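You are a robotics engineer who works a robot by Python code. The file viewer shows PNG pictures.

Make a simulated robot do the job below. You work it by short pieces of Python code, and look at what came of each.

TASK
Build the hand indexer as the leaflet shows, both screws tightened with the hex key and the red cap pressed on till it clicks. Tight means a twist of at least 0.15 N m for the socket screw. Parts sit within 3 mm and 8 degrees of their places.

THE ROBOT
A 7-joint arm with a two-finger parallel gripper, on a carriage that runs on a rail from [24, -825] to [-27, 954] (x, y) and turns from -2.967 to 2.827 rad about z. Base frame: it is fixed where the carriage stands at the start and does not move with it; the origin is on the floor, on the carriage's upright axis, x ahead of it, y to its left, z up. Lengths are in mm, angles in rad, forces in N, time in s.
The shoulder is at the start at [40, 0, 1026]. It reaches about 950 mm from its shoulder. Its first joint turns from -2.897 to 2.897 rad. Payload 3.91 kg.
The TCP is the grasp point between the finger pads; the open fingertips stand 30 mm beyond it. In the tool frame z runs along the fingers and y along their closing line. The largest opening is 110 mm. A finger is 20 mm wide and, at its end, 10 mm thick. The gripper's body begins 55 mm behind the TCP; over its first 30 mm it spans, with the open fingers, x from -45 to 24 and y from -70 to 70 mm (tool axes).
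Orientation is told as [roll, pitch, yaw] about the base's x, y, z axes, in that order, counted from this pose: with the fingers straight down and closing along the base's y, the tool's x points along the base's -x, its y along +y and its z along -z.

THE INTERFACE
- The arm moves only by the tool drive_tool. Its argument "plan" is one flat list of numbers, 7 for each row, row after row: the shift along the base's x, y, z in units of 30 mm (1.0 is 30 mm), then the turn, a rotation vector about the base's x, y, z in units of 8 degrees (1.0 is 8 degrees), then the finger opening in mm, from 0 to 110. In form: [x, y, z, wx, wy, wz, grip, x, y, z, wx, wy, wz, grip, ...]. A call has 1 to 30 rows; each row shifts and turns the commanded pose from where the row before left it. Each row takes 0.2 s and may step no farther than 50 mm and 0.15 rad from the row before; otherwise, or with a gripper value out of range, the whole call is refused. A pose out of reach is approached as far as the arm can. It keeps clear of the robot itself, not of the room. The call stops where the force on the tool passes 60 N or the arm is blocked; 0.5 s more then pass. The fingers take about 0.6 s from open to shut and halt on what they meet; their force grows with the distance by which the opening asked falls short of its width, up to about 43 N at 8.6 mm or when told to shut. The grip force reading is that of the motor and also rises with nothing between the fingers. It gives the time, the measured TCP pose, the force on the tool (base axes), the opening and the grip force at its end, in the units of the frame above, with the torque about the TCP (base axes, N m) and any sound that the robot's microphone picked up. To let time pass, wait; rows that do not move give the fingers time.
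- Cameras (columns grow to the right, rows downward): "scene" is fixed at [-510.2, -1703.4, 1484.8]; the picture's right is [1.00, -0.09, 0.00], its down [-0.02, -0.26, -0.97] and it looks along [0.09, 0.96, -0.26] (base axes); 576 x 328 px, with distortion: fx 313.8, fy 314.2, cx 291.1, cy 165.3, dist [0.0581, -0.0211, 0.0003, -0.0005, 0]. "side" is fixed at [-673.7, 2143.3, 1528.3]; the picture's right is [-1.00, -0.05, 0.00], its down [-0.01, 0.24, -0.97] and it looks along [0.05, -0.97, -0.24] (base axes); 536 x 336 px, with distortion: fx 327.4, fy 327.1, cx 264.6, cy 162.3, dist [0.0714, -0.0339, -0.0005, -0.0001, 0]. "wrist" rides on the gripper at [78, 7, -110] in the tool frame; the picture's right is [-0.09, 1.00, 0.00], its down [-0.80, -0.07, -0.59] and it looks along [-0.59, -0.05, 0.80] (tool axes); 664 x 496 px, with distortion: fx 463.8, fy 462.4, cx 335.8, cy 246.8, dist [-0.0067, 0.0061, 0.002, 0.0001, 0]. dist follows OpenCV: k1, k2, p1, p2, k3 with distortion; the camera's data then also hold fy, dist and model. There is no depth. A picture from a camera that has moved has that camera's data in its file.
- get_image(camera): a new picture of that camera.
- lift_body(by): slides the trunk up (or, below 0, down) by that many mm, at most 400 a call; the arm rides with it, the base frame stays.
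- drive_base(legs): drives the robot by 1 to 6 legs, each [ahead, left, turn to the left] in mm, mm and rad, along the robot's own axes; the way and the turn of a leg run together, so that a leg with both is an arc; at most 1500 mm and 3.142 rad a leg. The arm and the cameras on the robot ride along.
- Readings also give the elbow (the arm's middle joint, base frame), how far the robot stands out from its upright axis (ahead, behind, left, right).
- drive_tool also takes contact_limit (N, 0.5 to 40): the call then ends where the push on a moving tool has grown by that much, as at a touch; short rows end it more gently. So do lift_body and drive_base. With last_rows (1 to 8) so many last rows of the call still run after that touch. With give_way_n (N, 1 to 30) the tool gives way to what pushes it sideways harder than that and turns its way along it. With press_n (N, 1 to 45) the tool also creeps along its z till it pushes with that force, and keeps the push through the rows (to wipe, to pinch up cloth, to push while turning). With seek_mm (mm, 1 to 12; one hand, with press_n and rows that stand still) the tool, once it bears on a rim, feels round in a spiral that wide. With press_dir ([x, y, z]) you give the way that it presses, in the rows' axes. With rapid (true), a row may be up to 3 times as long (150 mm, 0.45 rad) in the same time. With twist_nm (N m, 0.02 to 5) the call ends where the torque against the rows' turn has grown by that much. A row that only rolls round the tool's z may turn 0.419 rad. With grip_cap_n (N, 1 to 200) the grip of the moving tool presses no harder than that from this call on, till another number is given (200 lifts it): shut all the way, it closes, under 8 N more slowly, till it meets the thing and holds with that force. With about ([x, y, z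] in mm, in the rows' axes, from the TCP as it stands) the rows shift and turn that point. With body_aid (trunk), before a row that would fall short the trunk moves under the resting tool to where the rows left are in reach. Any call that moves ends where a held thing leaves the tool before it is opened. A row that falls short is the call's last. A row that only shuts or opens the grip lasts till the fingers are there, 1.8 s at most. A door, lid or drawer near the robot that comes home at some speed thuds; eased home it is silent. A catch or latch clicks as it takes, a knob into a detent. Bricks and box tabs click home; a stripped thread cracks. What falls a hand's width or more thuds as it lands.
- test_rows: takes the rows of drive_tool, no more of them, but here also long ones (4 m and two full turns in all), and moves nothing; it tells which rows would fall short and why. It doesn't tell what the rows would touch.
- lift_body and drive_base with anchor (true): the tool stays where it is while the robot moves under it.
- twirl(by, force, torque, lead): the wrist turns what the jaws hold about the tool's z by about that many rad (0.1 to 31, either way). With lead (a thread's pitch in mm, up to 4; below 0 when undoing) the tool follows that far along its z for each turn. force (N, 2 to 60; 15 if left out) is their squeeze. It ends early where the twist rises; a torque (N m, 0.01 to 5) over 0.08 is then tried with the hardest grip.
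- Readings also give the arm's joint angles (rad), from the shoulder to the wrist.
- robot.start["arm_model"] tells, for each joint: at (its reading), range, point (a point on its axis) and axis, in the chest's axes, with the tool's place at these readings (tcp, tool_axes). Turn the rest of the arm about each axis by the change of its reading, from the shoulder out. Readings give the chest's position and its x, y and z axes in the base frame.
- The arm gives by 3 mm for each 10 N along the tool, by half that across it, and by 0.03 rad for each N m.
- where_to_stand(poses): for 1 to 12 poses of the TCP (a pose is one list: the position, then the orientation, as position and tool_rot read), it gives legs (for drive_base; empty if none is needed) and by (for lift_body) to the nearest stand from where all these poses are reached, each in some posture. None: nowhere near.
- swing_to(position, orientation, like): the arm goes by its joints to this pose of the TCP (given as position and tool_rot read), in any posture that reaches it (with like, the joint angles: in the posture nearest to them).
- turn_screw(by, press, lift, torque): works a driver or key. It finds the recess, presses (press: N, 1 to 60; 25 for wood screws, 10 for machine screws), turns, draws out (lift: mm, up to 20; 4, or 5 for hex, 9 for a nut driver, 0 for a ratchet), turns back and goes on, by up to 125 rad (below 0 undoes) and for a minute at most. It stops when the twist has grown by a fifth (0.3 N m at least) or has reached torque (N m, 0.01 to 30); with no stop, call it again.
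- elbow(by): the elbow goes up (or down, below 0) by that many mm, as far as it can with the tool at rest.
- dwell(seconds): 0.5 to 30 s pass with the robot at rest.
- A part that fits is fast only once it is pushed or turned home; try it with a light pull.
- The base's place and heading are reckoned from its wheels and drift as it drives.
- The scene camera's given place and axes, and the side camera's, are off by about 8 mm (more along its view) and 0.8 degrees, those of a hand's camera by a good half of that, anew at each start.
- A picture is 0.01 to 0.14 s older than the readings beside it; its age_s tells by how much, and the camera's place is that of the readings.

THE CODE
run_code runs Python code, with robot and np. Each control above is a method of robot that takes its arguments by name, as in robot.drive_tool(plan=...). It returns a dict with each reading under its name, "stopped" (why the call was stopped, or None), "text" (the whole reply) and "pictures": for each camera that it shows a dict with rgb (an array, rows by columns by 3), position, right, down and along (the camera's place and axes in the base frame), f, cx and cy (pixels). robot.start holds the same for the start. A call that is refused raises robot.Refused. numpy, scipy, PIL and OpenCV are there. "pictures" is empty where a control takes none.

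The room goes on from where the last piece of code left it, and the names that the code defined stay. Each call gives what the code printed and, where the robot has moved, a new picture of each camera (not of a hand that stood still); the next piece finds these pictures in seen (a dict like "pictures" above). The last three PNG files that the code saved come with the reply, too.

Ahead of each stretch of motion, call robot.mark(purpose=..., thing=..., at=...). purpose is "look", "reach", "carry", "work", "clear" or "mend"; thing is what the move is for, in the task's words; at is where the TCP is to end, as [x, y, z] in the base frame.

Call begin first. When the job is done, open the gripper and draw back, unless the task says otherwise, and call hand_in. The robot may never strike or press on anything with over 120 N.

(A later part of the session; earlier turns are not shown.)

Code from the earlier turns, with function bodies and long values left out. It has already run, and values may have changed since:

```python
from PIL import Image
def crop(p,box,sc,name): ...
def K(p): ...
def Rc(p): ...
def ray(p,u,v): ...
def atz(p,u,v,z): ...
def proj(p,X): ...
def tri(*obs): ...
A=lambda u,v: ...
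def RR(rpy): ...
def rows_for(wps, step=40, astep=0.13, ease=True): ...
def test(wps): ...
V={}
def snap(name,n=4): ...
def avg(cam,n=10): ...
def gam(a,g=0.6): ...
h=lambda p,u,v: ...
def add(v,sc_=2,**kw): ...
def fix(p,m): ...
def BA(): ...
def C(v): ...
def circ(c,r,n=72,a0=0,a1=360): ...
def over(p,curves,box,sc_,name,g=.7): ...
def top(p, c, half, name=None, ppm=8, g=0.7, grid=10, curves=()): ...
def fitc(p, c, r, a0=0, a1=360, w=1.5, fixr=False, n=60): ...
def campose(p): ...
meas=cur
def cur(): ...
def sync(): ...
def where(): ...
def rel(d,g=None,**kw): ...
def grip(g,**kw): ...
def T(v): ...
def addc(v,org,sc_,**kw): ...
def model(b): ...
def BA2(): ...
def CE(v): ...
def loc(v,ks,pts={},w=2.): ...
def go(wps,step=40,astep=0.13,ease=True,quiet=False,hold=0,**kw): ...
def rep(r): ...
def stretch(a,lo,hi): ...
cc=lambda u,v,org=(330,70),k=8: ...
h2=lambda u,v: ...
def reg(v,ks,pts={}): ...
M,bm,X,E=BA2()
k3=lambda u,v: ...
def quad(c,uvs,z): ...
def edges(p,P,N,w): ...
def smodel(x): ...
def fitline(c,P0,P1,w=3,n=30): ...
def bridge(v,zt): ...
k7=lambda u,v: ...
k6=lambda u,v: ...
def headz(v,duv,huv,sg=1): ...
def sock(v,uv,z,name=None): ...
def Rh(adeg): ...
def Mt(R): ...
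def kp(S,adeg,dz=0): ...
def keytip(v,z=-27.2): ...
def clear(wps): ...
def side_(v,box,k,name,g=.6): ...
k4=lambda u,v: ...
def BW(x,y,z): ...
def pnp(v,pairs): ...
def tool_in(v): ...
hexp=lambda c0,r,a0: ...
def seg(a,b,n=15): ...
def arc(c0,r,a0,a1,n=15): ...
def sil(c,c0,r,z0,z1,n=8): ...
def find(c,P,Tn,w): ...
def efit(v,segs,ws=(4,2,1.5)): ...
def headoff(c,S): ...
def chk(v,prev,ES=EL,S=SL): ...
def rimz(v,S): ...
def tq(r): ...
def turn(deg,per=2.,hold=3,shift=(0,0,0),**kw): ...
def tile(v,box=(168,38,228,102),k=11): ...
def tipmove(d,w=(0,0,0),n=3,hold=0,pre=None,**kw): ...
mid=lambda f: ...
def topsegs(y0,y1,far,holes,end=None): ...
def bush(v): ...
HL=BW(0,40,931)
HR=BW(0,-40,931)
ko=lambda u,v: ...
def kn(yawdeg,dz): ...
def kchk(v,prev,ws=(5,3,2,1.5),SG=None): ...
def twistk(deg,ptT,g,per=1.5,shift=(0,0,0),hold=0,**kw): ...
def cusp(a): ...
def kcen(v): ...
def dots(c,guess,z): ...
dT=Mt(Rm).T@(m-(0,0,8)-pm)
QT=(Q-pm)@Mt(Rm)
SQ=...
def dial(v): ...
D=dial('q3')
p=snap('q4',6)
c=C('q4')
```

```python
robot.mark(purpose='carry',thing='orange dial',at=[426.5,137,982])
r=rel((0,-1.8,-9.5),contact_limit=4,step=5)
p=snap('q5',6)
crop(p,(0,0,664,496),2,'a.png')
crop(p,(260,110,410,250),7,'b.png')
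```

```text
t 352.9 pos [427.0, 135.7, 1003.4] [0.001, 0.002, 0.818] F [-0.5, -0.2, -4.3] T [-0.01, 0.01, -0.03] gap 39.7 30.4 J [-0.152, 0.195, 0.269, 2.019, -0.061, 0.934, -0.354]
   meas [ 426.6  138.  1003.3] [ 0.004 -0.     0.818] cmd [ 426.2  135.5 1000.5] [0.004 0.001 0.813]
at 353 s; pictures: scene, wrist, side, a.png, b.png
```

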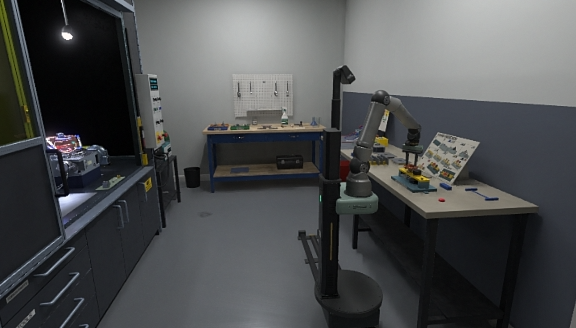

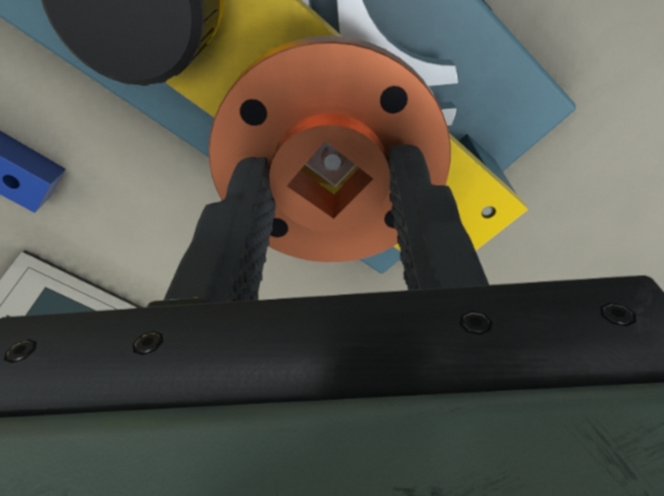

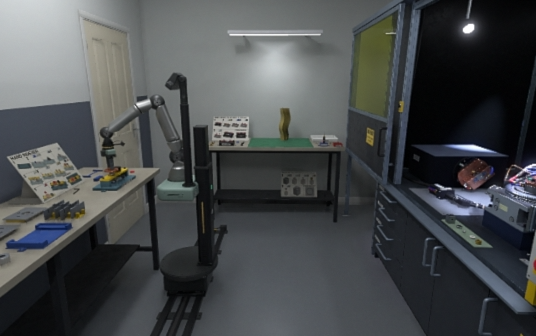

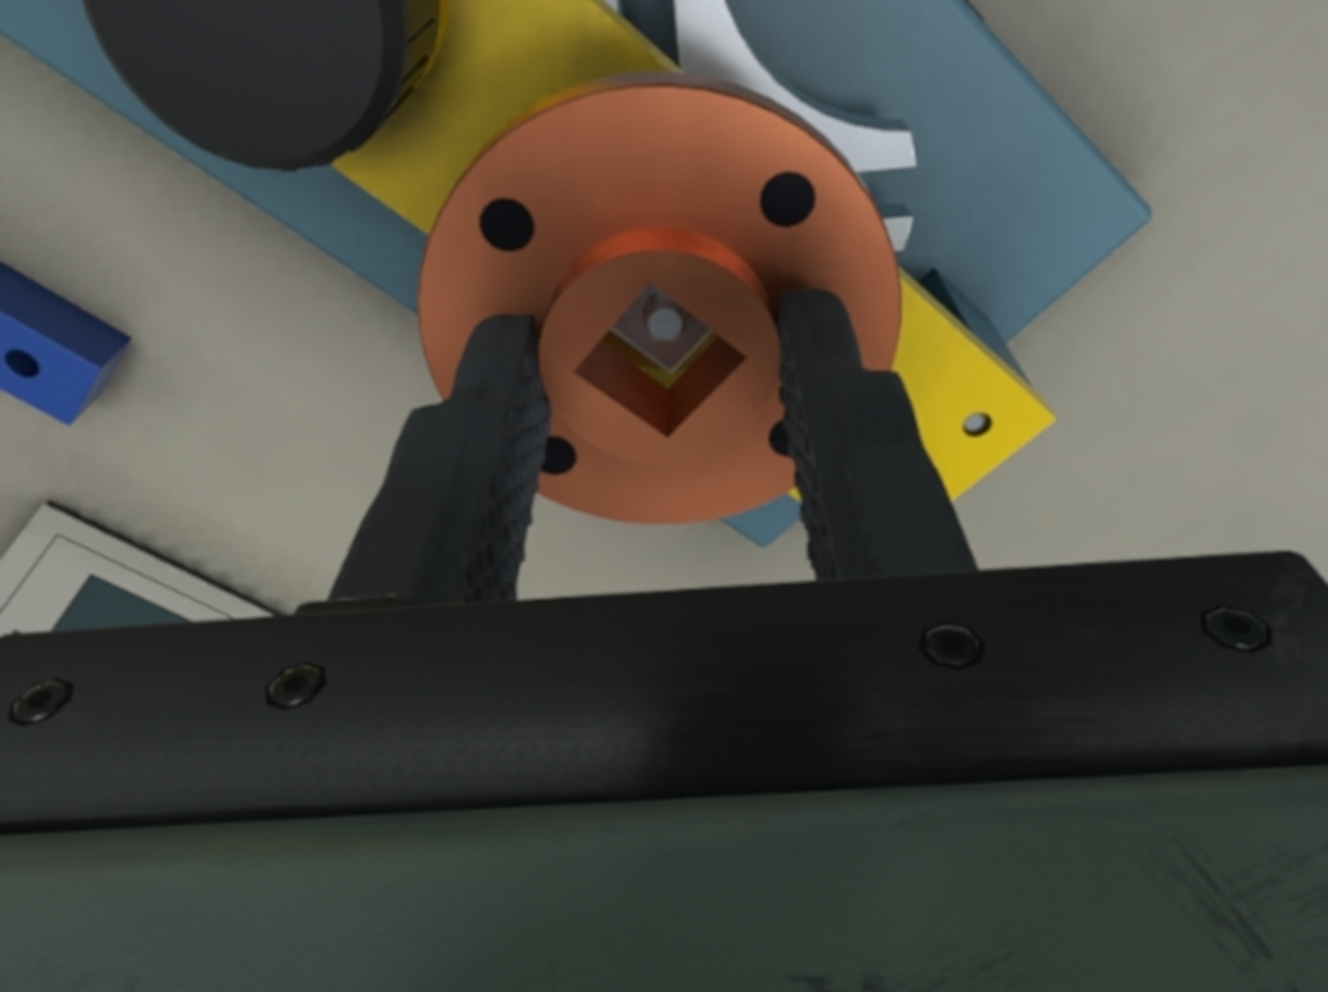

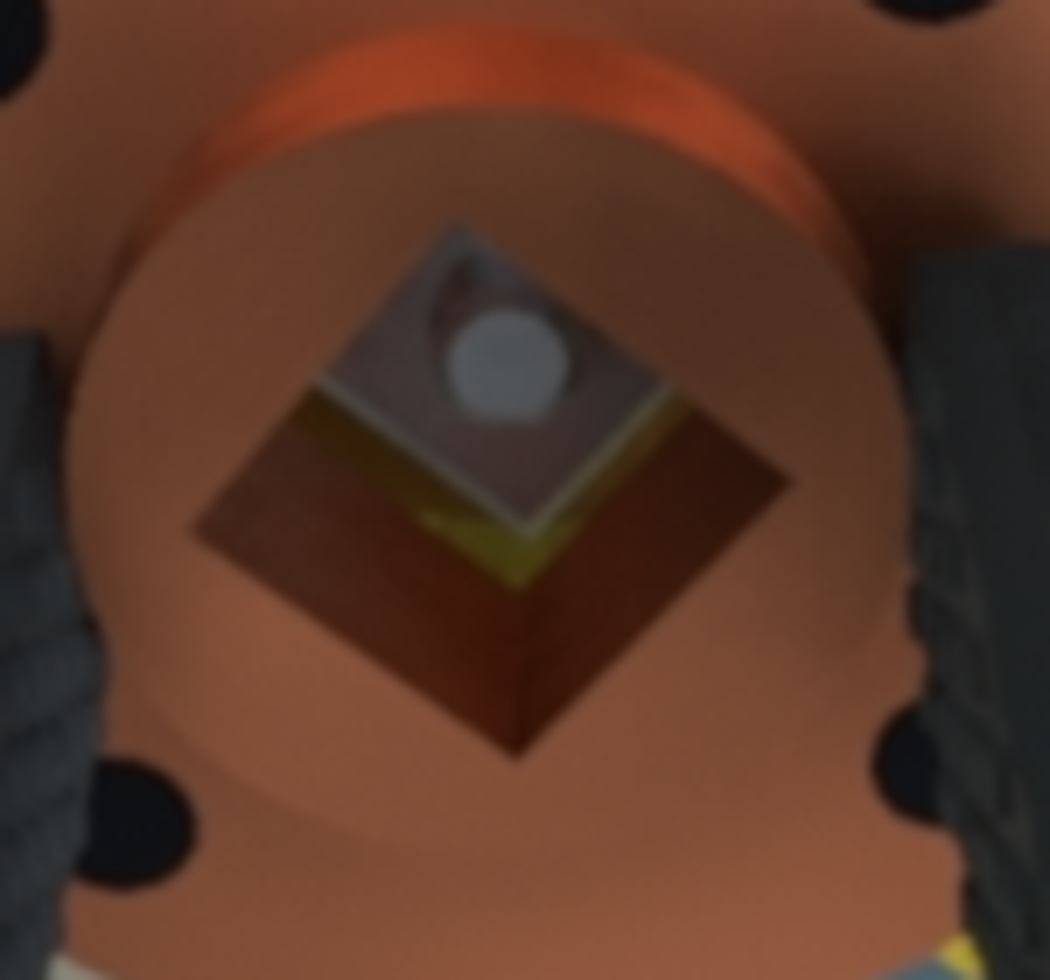

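```python
c=C('q5'); b7=lambda u,v:(260+(u+.5)/7-.5,110+(v+.5)/7-.5)
dz=c['position'][2]-C('q4')['position'][2]; print(dz)
for nm,uv,z in [('sq far top',(531,542),958),('sq l',(314,381),958),('sq r',(674,386),958),('hole far bottom',(518,591),970.5+dz),('hl',(286,420),970.5+dz),('hr',(695,405),970.5+dz),('stud',(507,366),965),('stud',(507,366),968)]:
    print(nm,atz(c,*b7(*uv),z))
print(atz(c,*h2(1056,419),931),atz(c,*h2(977,424),931))
c4=C('q4');print(atz(c4,*b7(494,448),958),atz(c4,*b7(470,272),965))
```

```text
-9.40305831464957
sq far top [434.468 147.75  958.   ]
sq l [434.834 132.57  958.   ]
sq r [422.282 147.147 958.   ]
hole far bottom [435.934 148.099 961.097]
hl [436.277 132.057 961.097]
hr [421.306 147.591 961.097]
stud [424.736 137.456 965.   ]
stud [423.625 136.497 968.   ]
[394.694 232.889 931.   ] [407.872 220.191 931.   ]
[436.125 147.416 958.   ] [426.328 137.218 965.   ]
at 353 s; pictures: none, as the robot has not moved
```

```python
p0=cur()[0]
r=go([(p0+[-0.6,0.4,-1],None,None),(p0+[-0.6,0.4,-23],None,None)],contact_limit=5,step=3)
p=snap('q6',6)
crop(p,(260,110,410,250),7,'b.png')
```

```text
t 355.3 pos [427.2, 136.4, 981.1] [0.005, 0.001, 0.818] F [-0.5, 0.8, 0.4] T [0.02, 0.06, 0.0] gap 39.7 30.3 J [-0.155, 0.229, 0.265, 2.049, -0.072, 0.873, -0.346]
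   meas [426.6 137.6 980.9] [ 0.007 -0.003  0.817] cmd [425.6 135.9 977.5] [0.004 0.001 0.813]
at 355 s; pictures: scene, wrist, side, b.png
```

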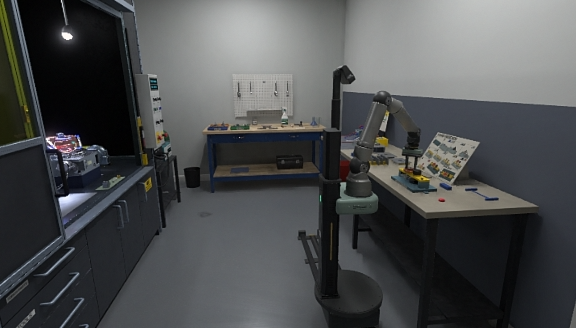

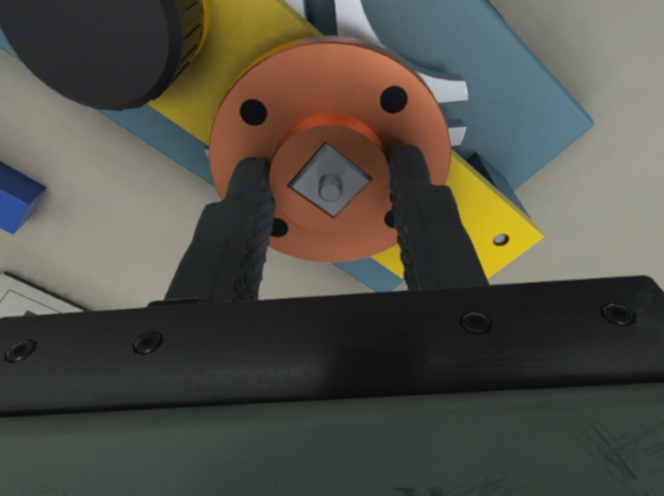

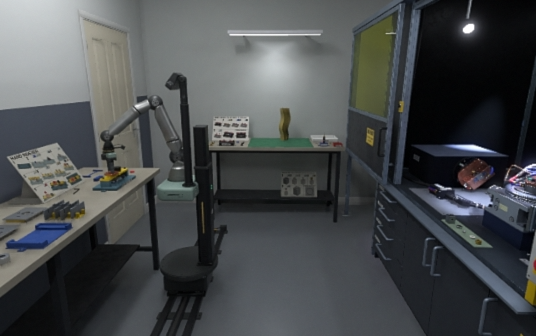

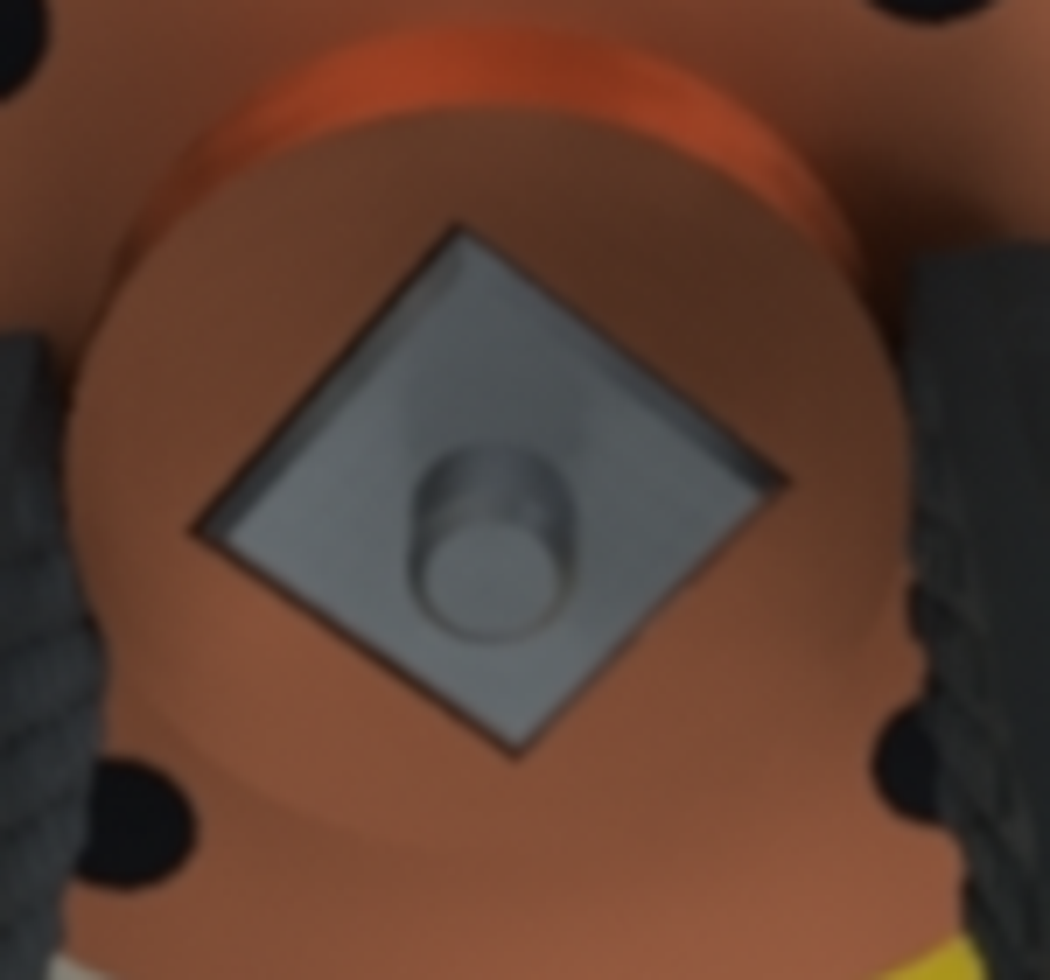

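```python
robot.mark(purpose='work',thing='orange dial',at=[426.5,137,980])
r=rel((0,0,-2),contact_limit=6,step=2,hold=2)
p=snap('q7',6)
crop(p,(0,0,664,496),2,'a.png')
crop(p,(260,110,410,250),7,'b.png')
c=C('q6')
for nm,uv,z in [('t1',(456,219),957.3),('t2',(792,482),957.3),('t3',(517,764),957.3),('t4',(187,529),957.3),('stud',(491,578),963),('stud',(491,578),965),('studL',(407,560),963),('studR',(578,555),963),('foot near',(494,441),958)]:
    print(nm,atz(c,*b7(*uv),z))
print([k for k in V.keys()])
```

```text
t 356.1 pos [427.2, 136.6, 981.0] [0.003, 0.002, 0.818] F [0.2, 0.3, 2.6] T [0.0, 0.05, 0.02] gap 39.7 30.1 J [-0.159, 0.229, 0.265, 2.049, -0.073, 0.874, -0.342]
    ['mean force: [-0.32, 0.51, 2.7]']
   meas [427.  137.8 981.1] [ 0.003 -0.001  0.816] cmd [425.6 135.9 975.5] [0.004 0.001 0.813]
t1 [415.425 125.958 957.3  ]
t2 [414.956 146.449 957.3  ]
t3 [435.422 147.273 957.3  ]
t4 [435.796 126.694 957.3  ]
stud [425.766 137.136 963.   ]
stud [424.894 136.389 965.   ]
studL [427.601 133.631 963.   ]
studR [422.218 139.32  963.   ]
foot near [422.354 134.293 958.   ]
['v0', 'v1', 'v2', 'v3', 'v4', 'v5', 'b1', 'b2', 'b3', 'b4', 'w1', 'w2', 'w3', 'w4', 'd1', 'd2', 'd3', 'd4', 'd5', 'd6', 's1', 's2', 's3', 's4', 's5', 'y0', 'y1', 'y2', 'y3', 'y4', 'y5', 'y6', 'c1', 'c2', 'c3', 'c4', 'c5', 'c6', 'e1', 'e2', 'e3', 'e4', 'k1', 'k2', 'k3', 'k4', 'k5', 'k6', 'k7', 'k8', 'k9', 'k10', 'k11', 'k12', 'k13', 'k14', 'k15', 'm1', 'm2', 'm3', 'm4', 'm5', 'm6', 'm7', 'm8', 'm9', 'm10', 'm11', 'm12', 'm13', 'n1', 'u1', 'u2', 'u3', 'u4', 'u5', 'x1', 'x2', 'x3', 'x4', 'x5', 'o1', 'o2', 'o3', 'o4', 'o5', 'o6', 'o7', 'o8', 'q1', 'q2', 'q3', 'q4', 'q5', 'q6', 'q7']
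at 356 s; pictures: scene, wrist, side, a.png, b.png
```

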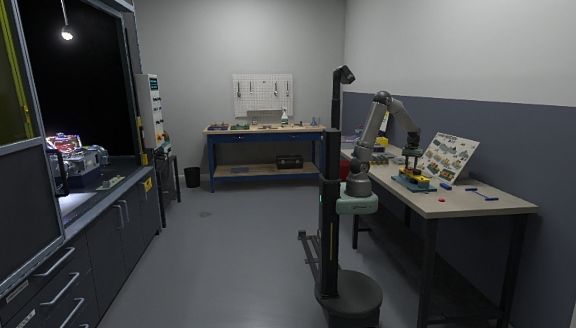

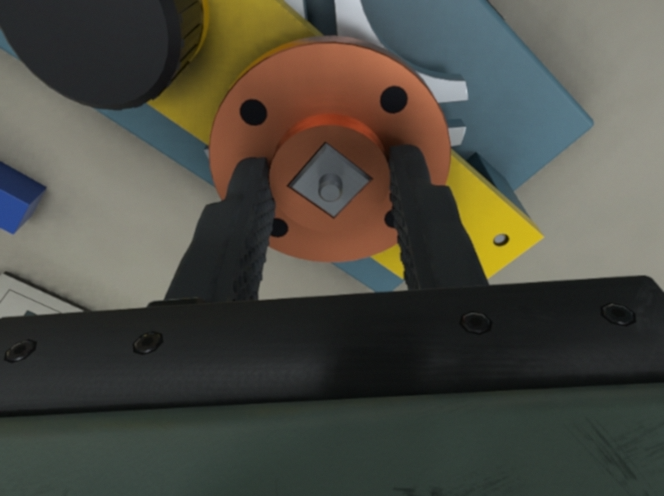

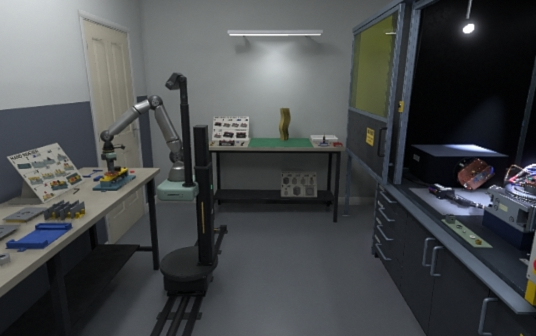

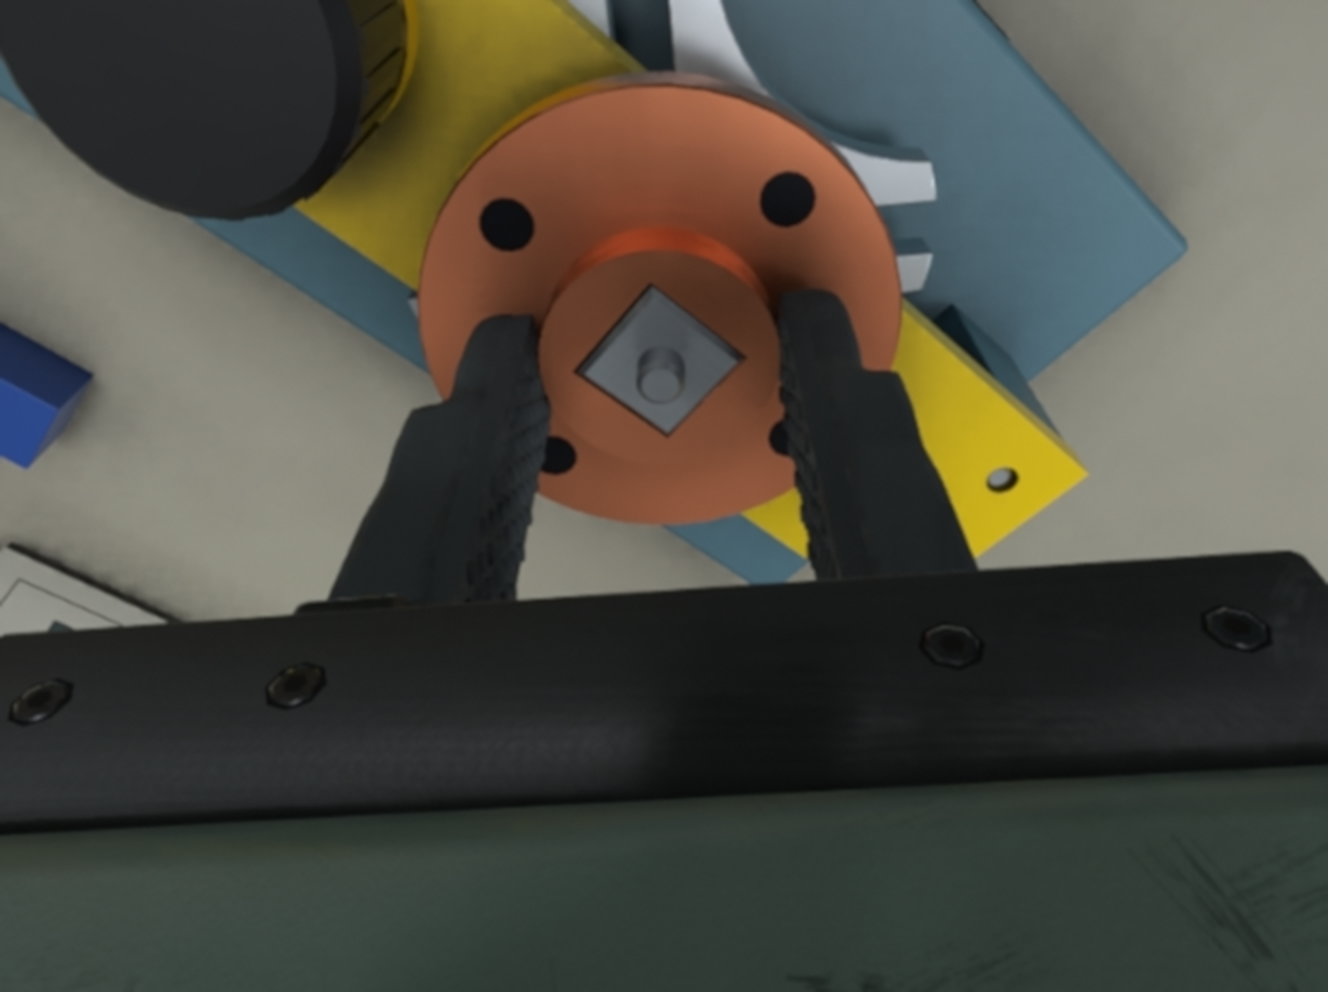

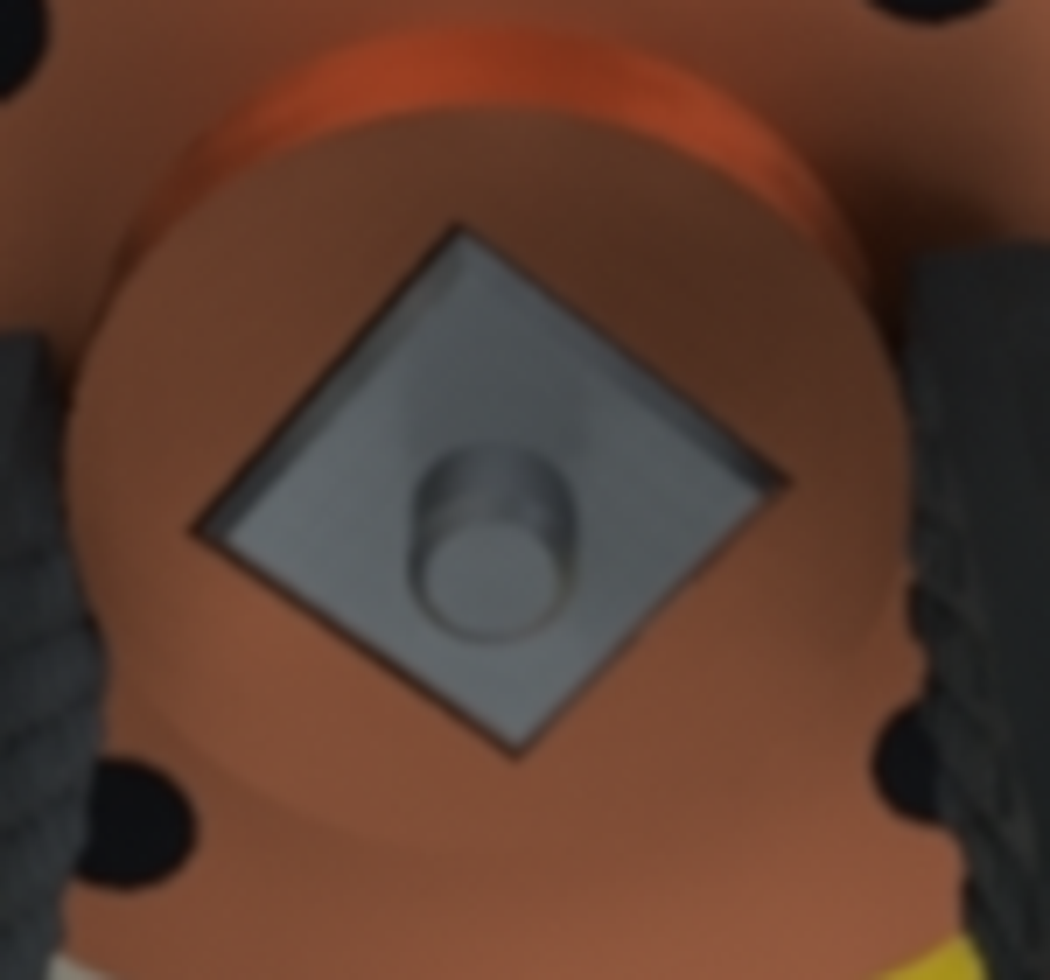

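```python
CAP=np.array([448.2,-190.0,869.5])
tiles=[]
for k in V:
    c=C(k); 
    if (CAP-c['position'])@np.array(c['along'])<50: continue
    u,v=proj(c,CAP)[0]
    if 20<u<644 and 10<v<290:
        d=np.linalg.norm(CAP-c['position']); print(k,round(u),round(v),round(d),c['position'].round())
        w=int(463*35/d); tiles.append(np.array(Image.fromarray(V[k]['rgb']).crop((int(u)-w,int(v)-w,int(u)+w,int(v)+w)).resize((300,300),Image.LANCZOS)))
while len(tiles)%4: tiles.append(np.zeros((300,300,3),np.uint8))
Image.fromarray(np.vstack([np.hstack(tiles[i:i+4]) for i in range(0,len(tiles),4)])).save('a.png')
s=robot.get_image(camera='scene')['pictures']['scene']; crop(s,(380,130,540,220),7,'b.png')
test([((425.6,135.9,1025),None,52),((440,-60,1025),(0,0,0.4),50),((448,-190,960),(0,0,0.2),50),((448,-190,892),(0,0,0.2),50)])
```

```text
v0 452 103 465 [ 292. -284. 1297.]
v1 94 35 492 [ 320.   30. 1291.]
v4 37 160 371 [ 330.   22. 1151.]
v5 453 96 236 [ 372. -237. 1087.]
b1 540 125 163 [ 388. -248. 1009.]
k11 268 235 551 [366. 345. 976.]
k12 263 190 557 [383. 353. 977.]
k13 255 117 561 [414. 359. 977.]
k14 256 127 561 [407. 358. 982.]
k15 244 128 567 [406. 360. 997.]
m1 119 269 331 [ 302.   62. 1027.]
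m2 178 266 309 [305.  58. 985.]
m3 178 267 309 [305.  59. 985.]
m4 184 268 307 [305.  58. 981.]
m5 185 268 309 [305.  59. 981.]
m6 185 266 310 [303.  60. 982.]
m7 189 267 308 [304.  58. 980.]
m8 191 261 311 [304.  59. 987.]
m9 191 263 311 [305.  60. 988.]
m10 199 259 309 [303.  59. 982.]
m11 201 204 320 [329.  85. 982.]
m12 195 133 326 [363. 104. 980.]
m13 176 141 333 [356. 102. 999.]
every row is in reach
at 356 s; pictures: scene, wrist, side, a.png, b.png
```

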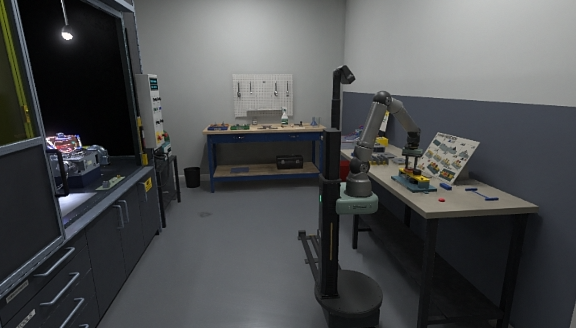

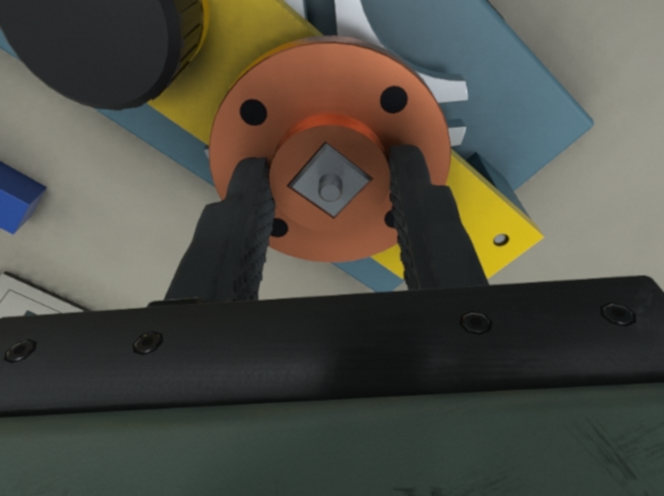

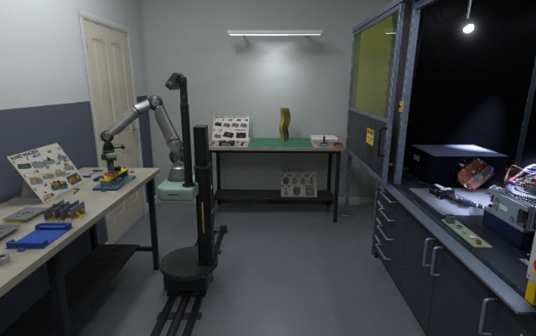

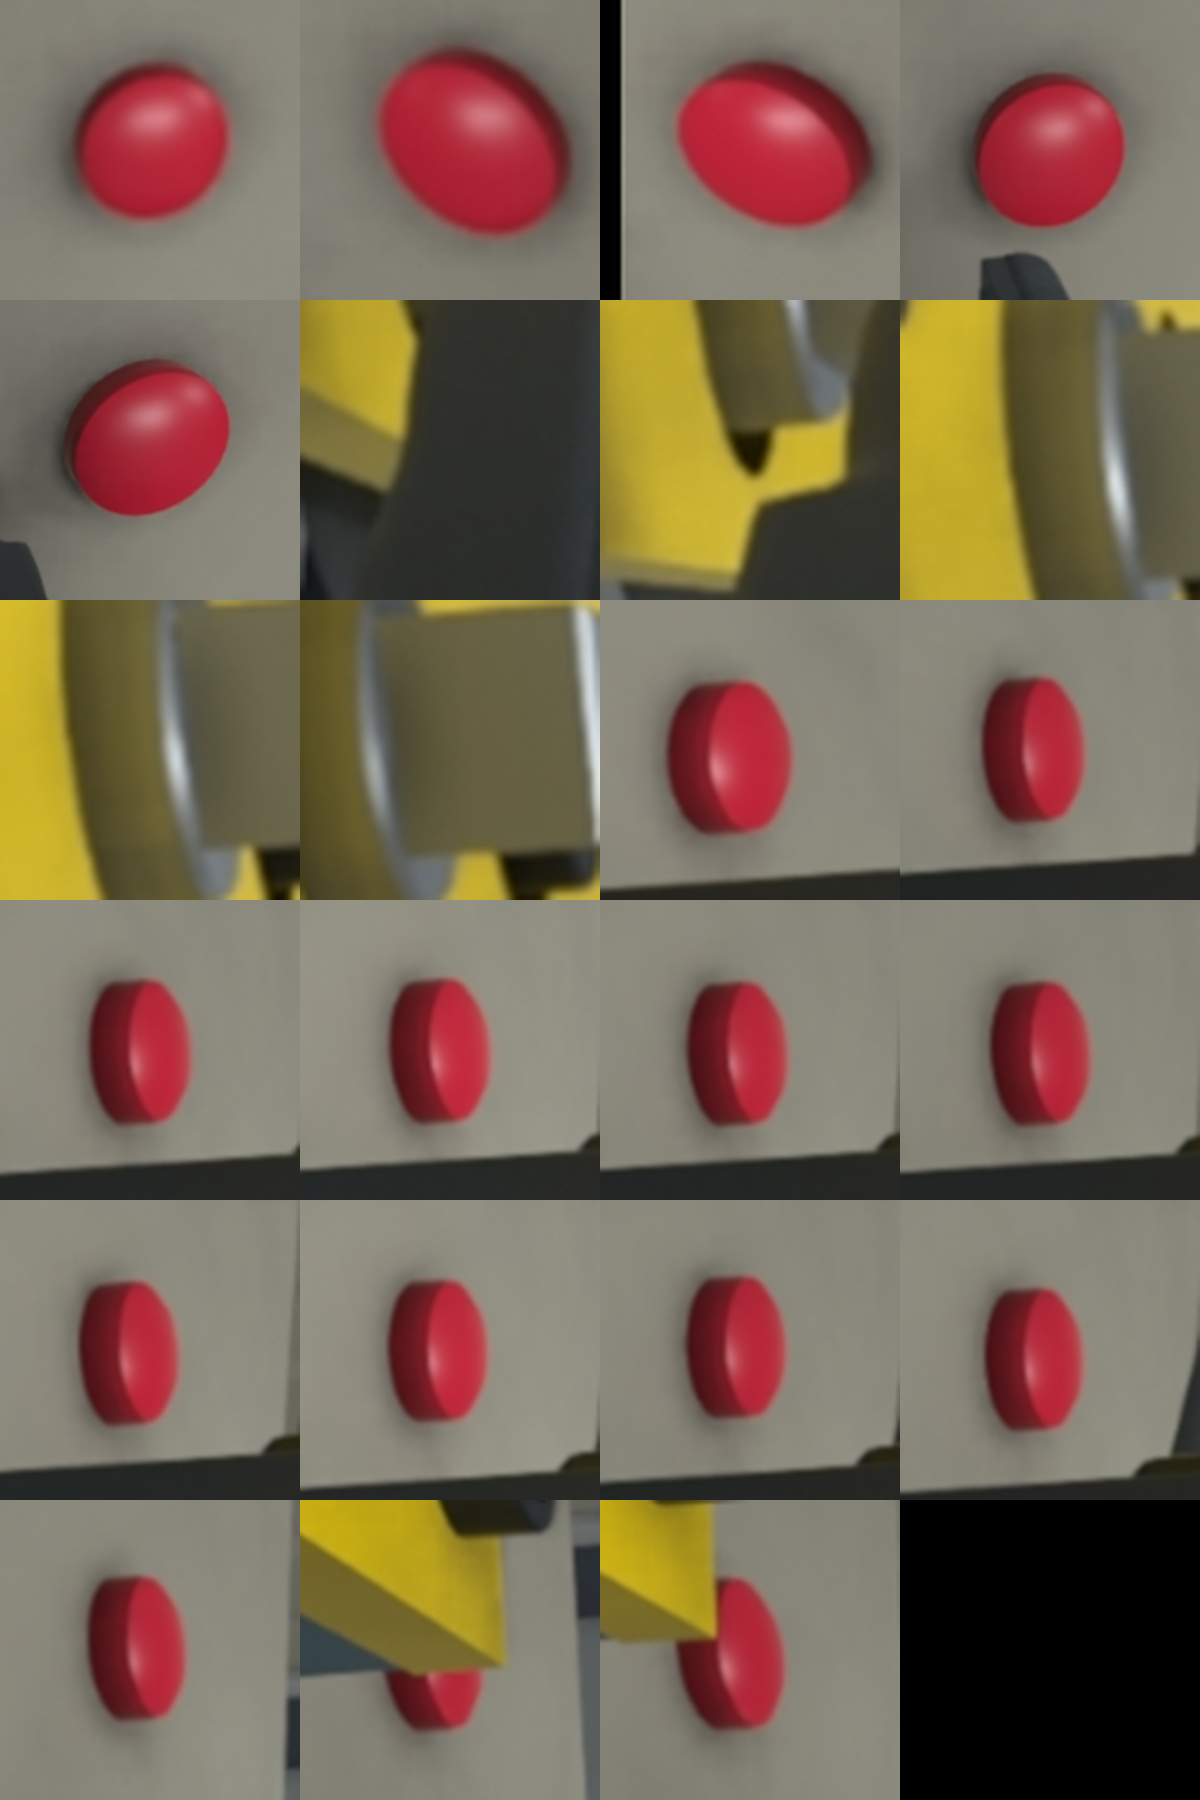

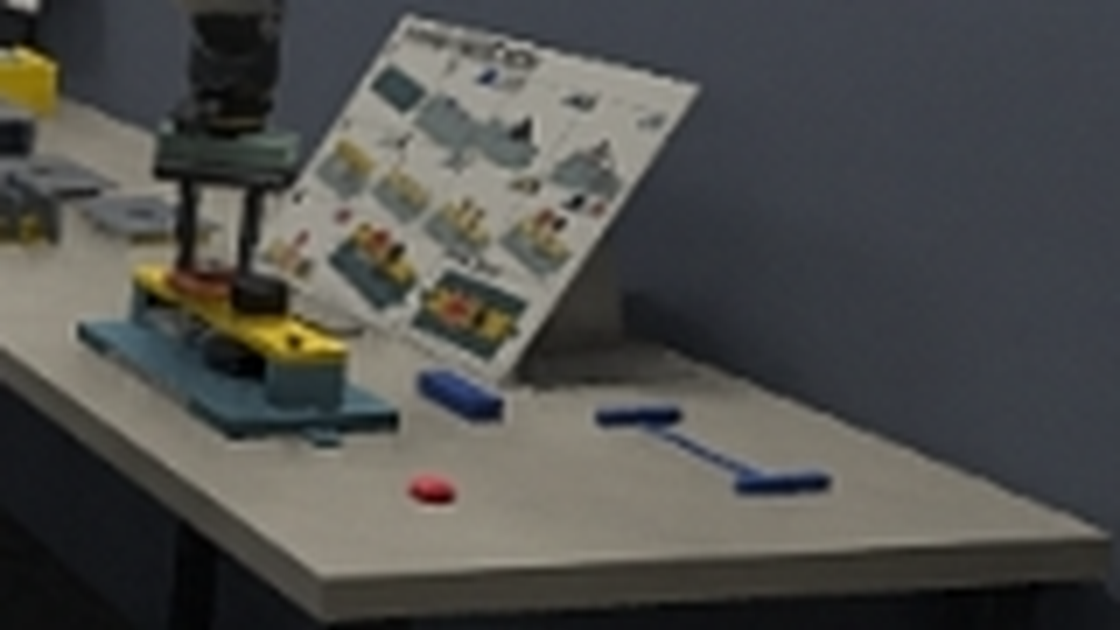

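```python
test([((425.6,135.9,1025),None,52),((440,-60,1025),None,50),((448,-190,960),None,50),((448,-190,892),None,50)])
robot.mark(purpose='clear',thing='orange dial',at=[426,134,1020])
r=go([((425.8,136.2,979),None,52)],hold=1)
r=go([((425.8,136.2,1000),None,52),((426,132,1020),None,52)],step=20)
p=snap('r0',4); crop(p,(0,0,664,496),2,'a.png')
robot.mark(purpose='reach',thing='red cap',at=[448,-190,892])
r=go([((429,90,1030),None,52),((440,-80,1020),None,50),((447,-178,965),(0,0,0.813),48),((448.7,-189.5,915),(0,0,0.813),48)])
p=snap('r1',6); crop(p,(0,0,664,496),2,'b.png')
c=C('r1'); print(fitc(c,CAP,15.2,w=3))
```

```text
every row is in reach
t 356.9 pos [427.6, 137.8, 982.0] [0.003, 0.002, 0.818] F [0.2, -0.1, 0.0] T [0.0, -0.01, 0.01] gap 51.7 0.1 J [-0.159, 0.229, 0.267, 2.046, -0.073, 0.88, -0.34]
   meas [426.8 138.6 983.6] [ 0.004 -0.     0.817] cmd [425.8 136.2 979. ] [0.004 0.001 0.813]
t 358.4 pos [427.0, 132.9, 1022.9] [0.003, 0.002, 0.818] F [0.3, 0.4, 0.3] T [-0.01, 0.01, -0.04] gap 51.7 0.0 J [-0.143, 0.166, 0.267, 1.997, -0.049, 0.986, -0.374]
   meas [ 426.8  133.4 1023.1] [ 0.004 -0.001  0.816] cmd [ 426.  132. 1020.] [0.004 0.001 0.813]
t 361.6 pos [450.6, -187.3, 916.5] [0.007, -0.001, 0.816] F [0.0, 0.6, 0.3] T [0.03, 0.01, 0.01] gap 47.7 0.1 J [0.356, 0.372, -0.033, 2.047, 0.024, 0.728, -1.213]
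   meas [ 449.6 -187.8  917.2] [ 0.007 -0.003  0.818] cmd [ 448.7 -189.5  915. ] [0.    0.    0.813]
(array([ 447.775, -189.326,  869.5  ]), np.float64(15.36), 0.06)
at 362 s; pictures: scene, wrist, side, a.png, b.png
```

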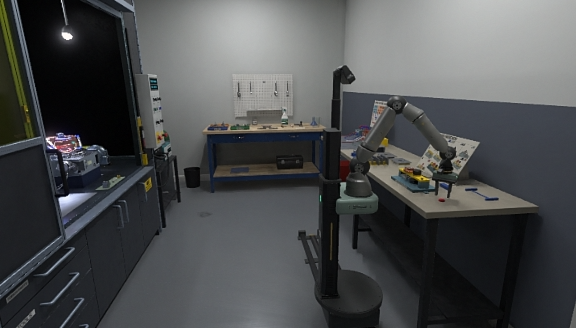

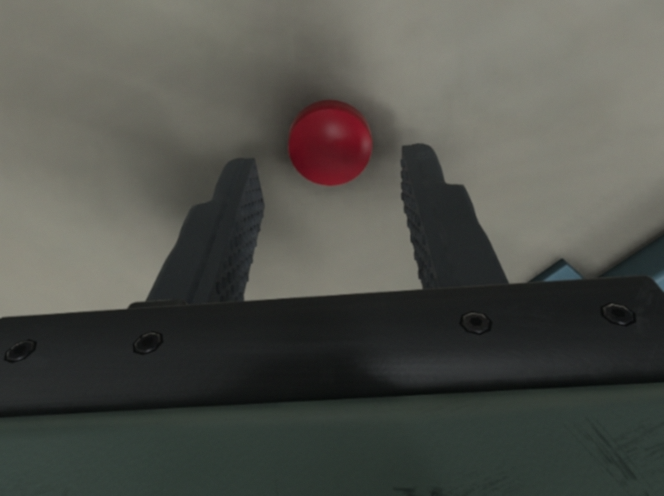

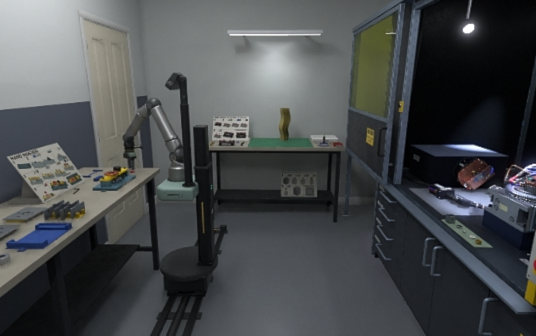

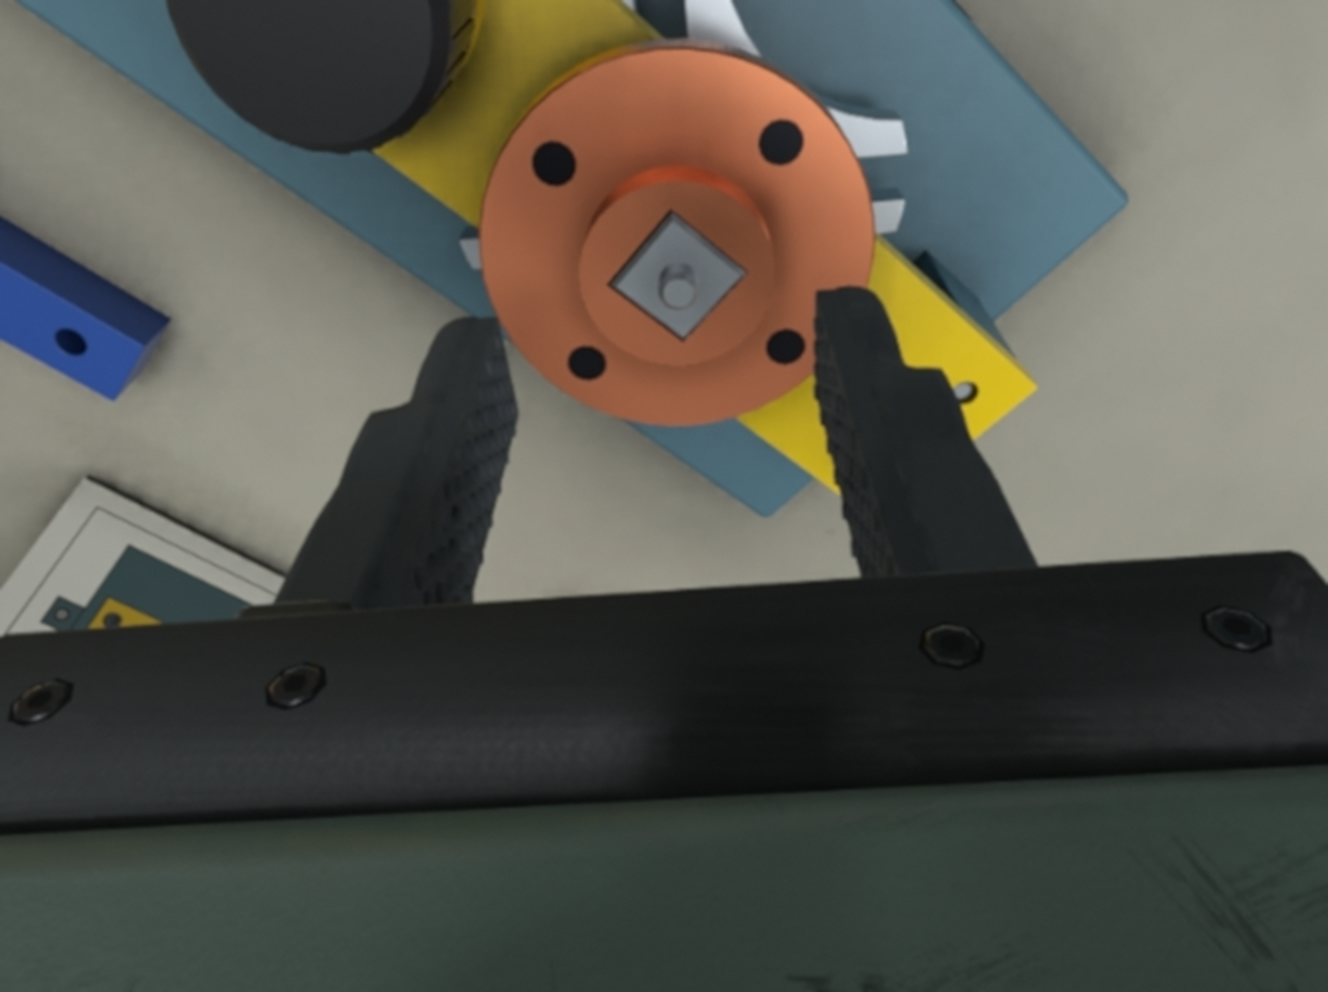

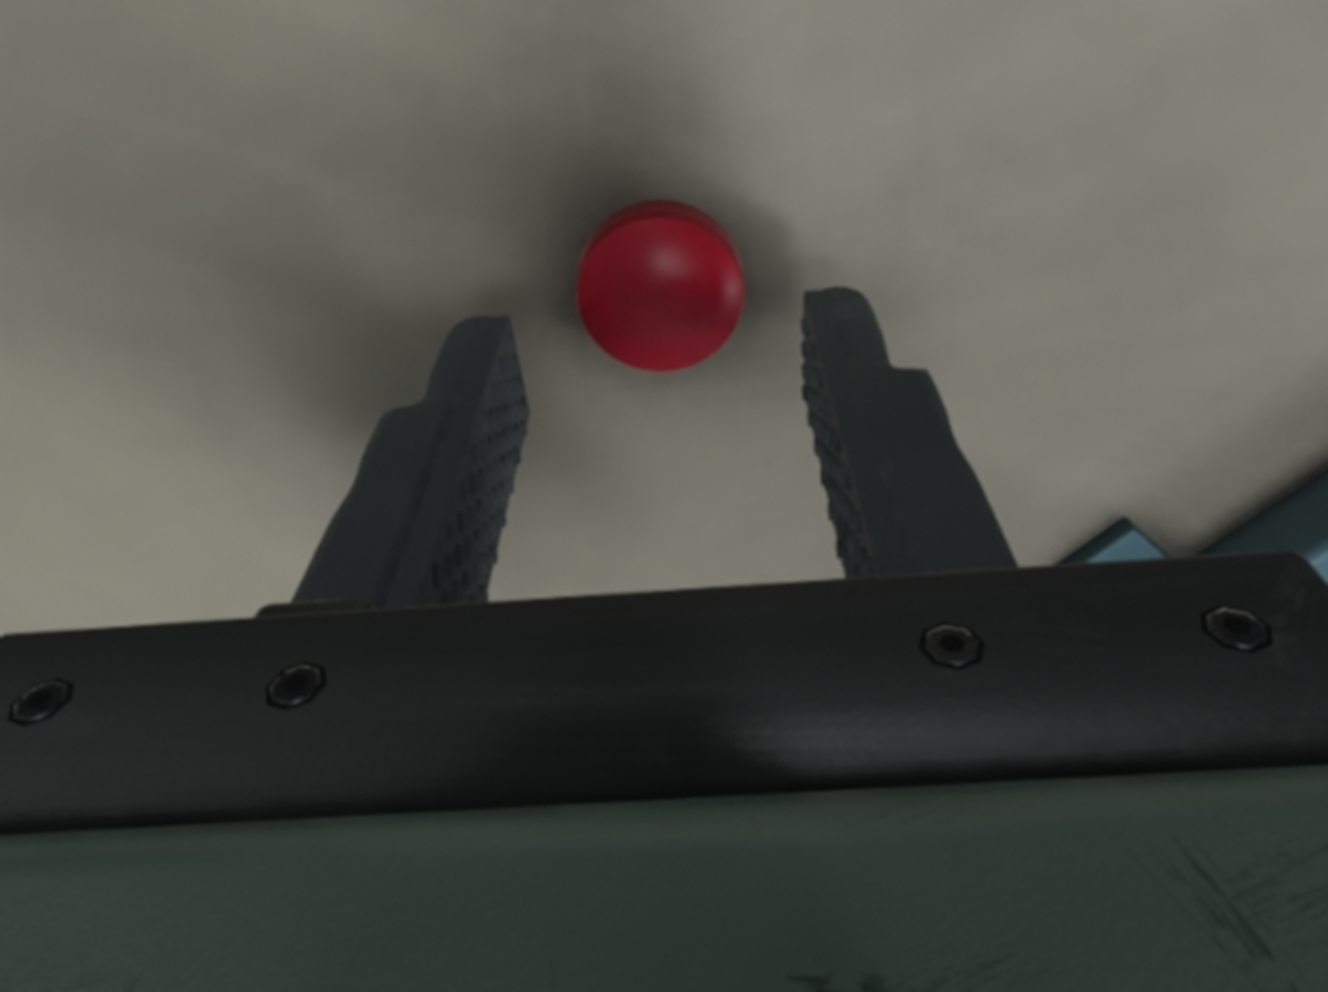

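```python
E['r1']=np.zeros(6); tp,Rt=tool_in('r1'); cc_=fitc(C('r1'),CAP,15.2,w=3)[0]; print(tp,(cc_-tp)@Rt)
d=cc_-(tp+Rt[:,2]*23); print(d)
p0=cur()[0]
r=go([(p0+[d[0],d[1],-12],None,44),(p0+[d[0],d[1],-24.5],None,42)],contact_limit=4,step=5)
p=snap('r2',6); crop(p,(230,90,430,270),5,'b.png')
E['r2']=np.zeros(6); tp,Rt=tool_in('r2'); f=fitc(C('r2'),CAP,15.2,w=2.5); print(f,tp,(f[0]-tp)@Rt)
```

```text
[ 449.626 -187.756  917.155] [ 2.554 -0.042 47.65 ]
[ -1.786  -1.724 -24.655]
t 363.7 pos [446.8, -189.1, 894.6] [0.0, 0.007, 0.819] F [0.5, 0.1, 0.4] T [0.01, 0.03, 0.03] gap 43.6 0.0 J [0.356, 0.41, -0.035, 2.07, 0.016, 0.665, -1.21]
   meas [ 446.8 -190.   894.4] [0.002 0.004 0.817] cmd [ 446.9 -191.2  890.5] [0.    0.    0.813]
(array([ 447.844, -189.649,  869.5  ]), np.float64(15.31), 0.06) [ 446.757 -189.981  894.376] [-1.074 -0.607 24.871]
at 364 s; pictures: scene, wrist, side, b.png
```

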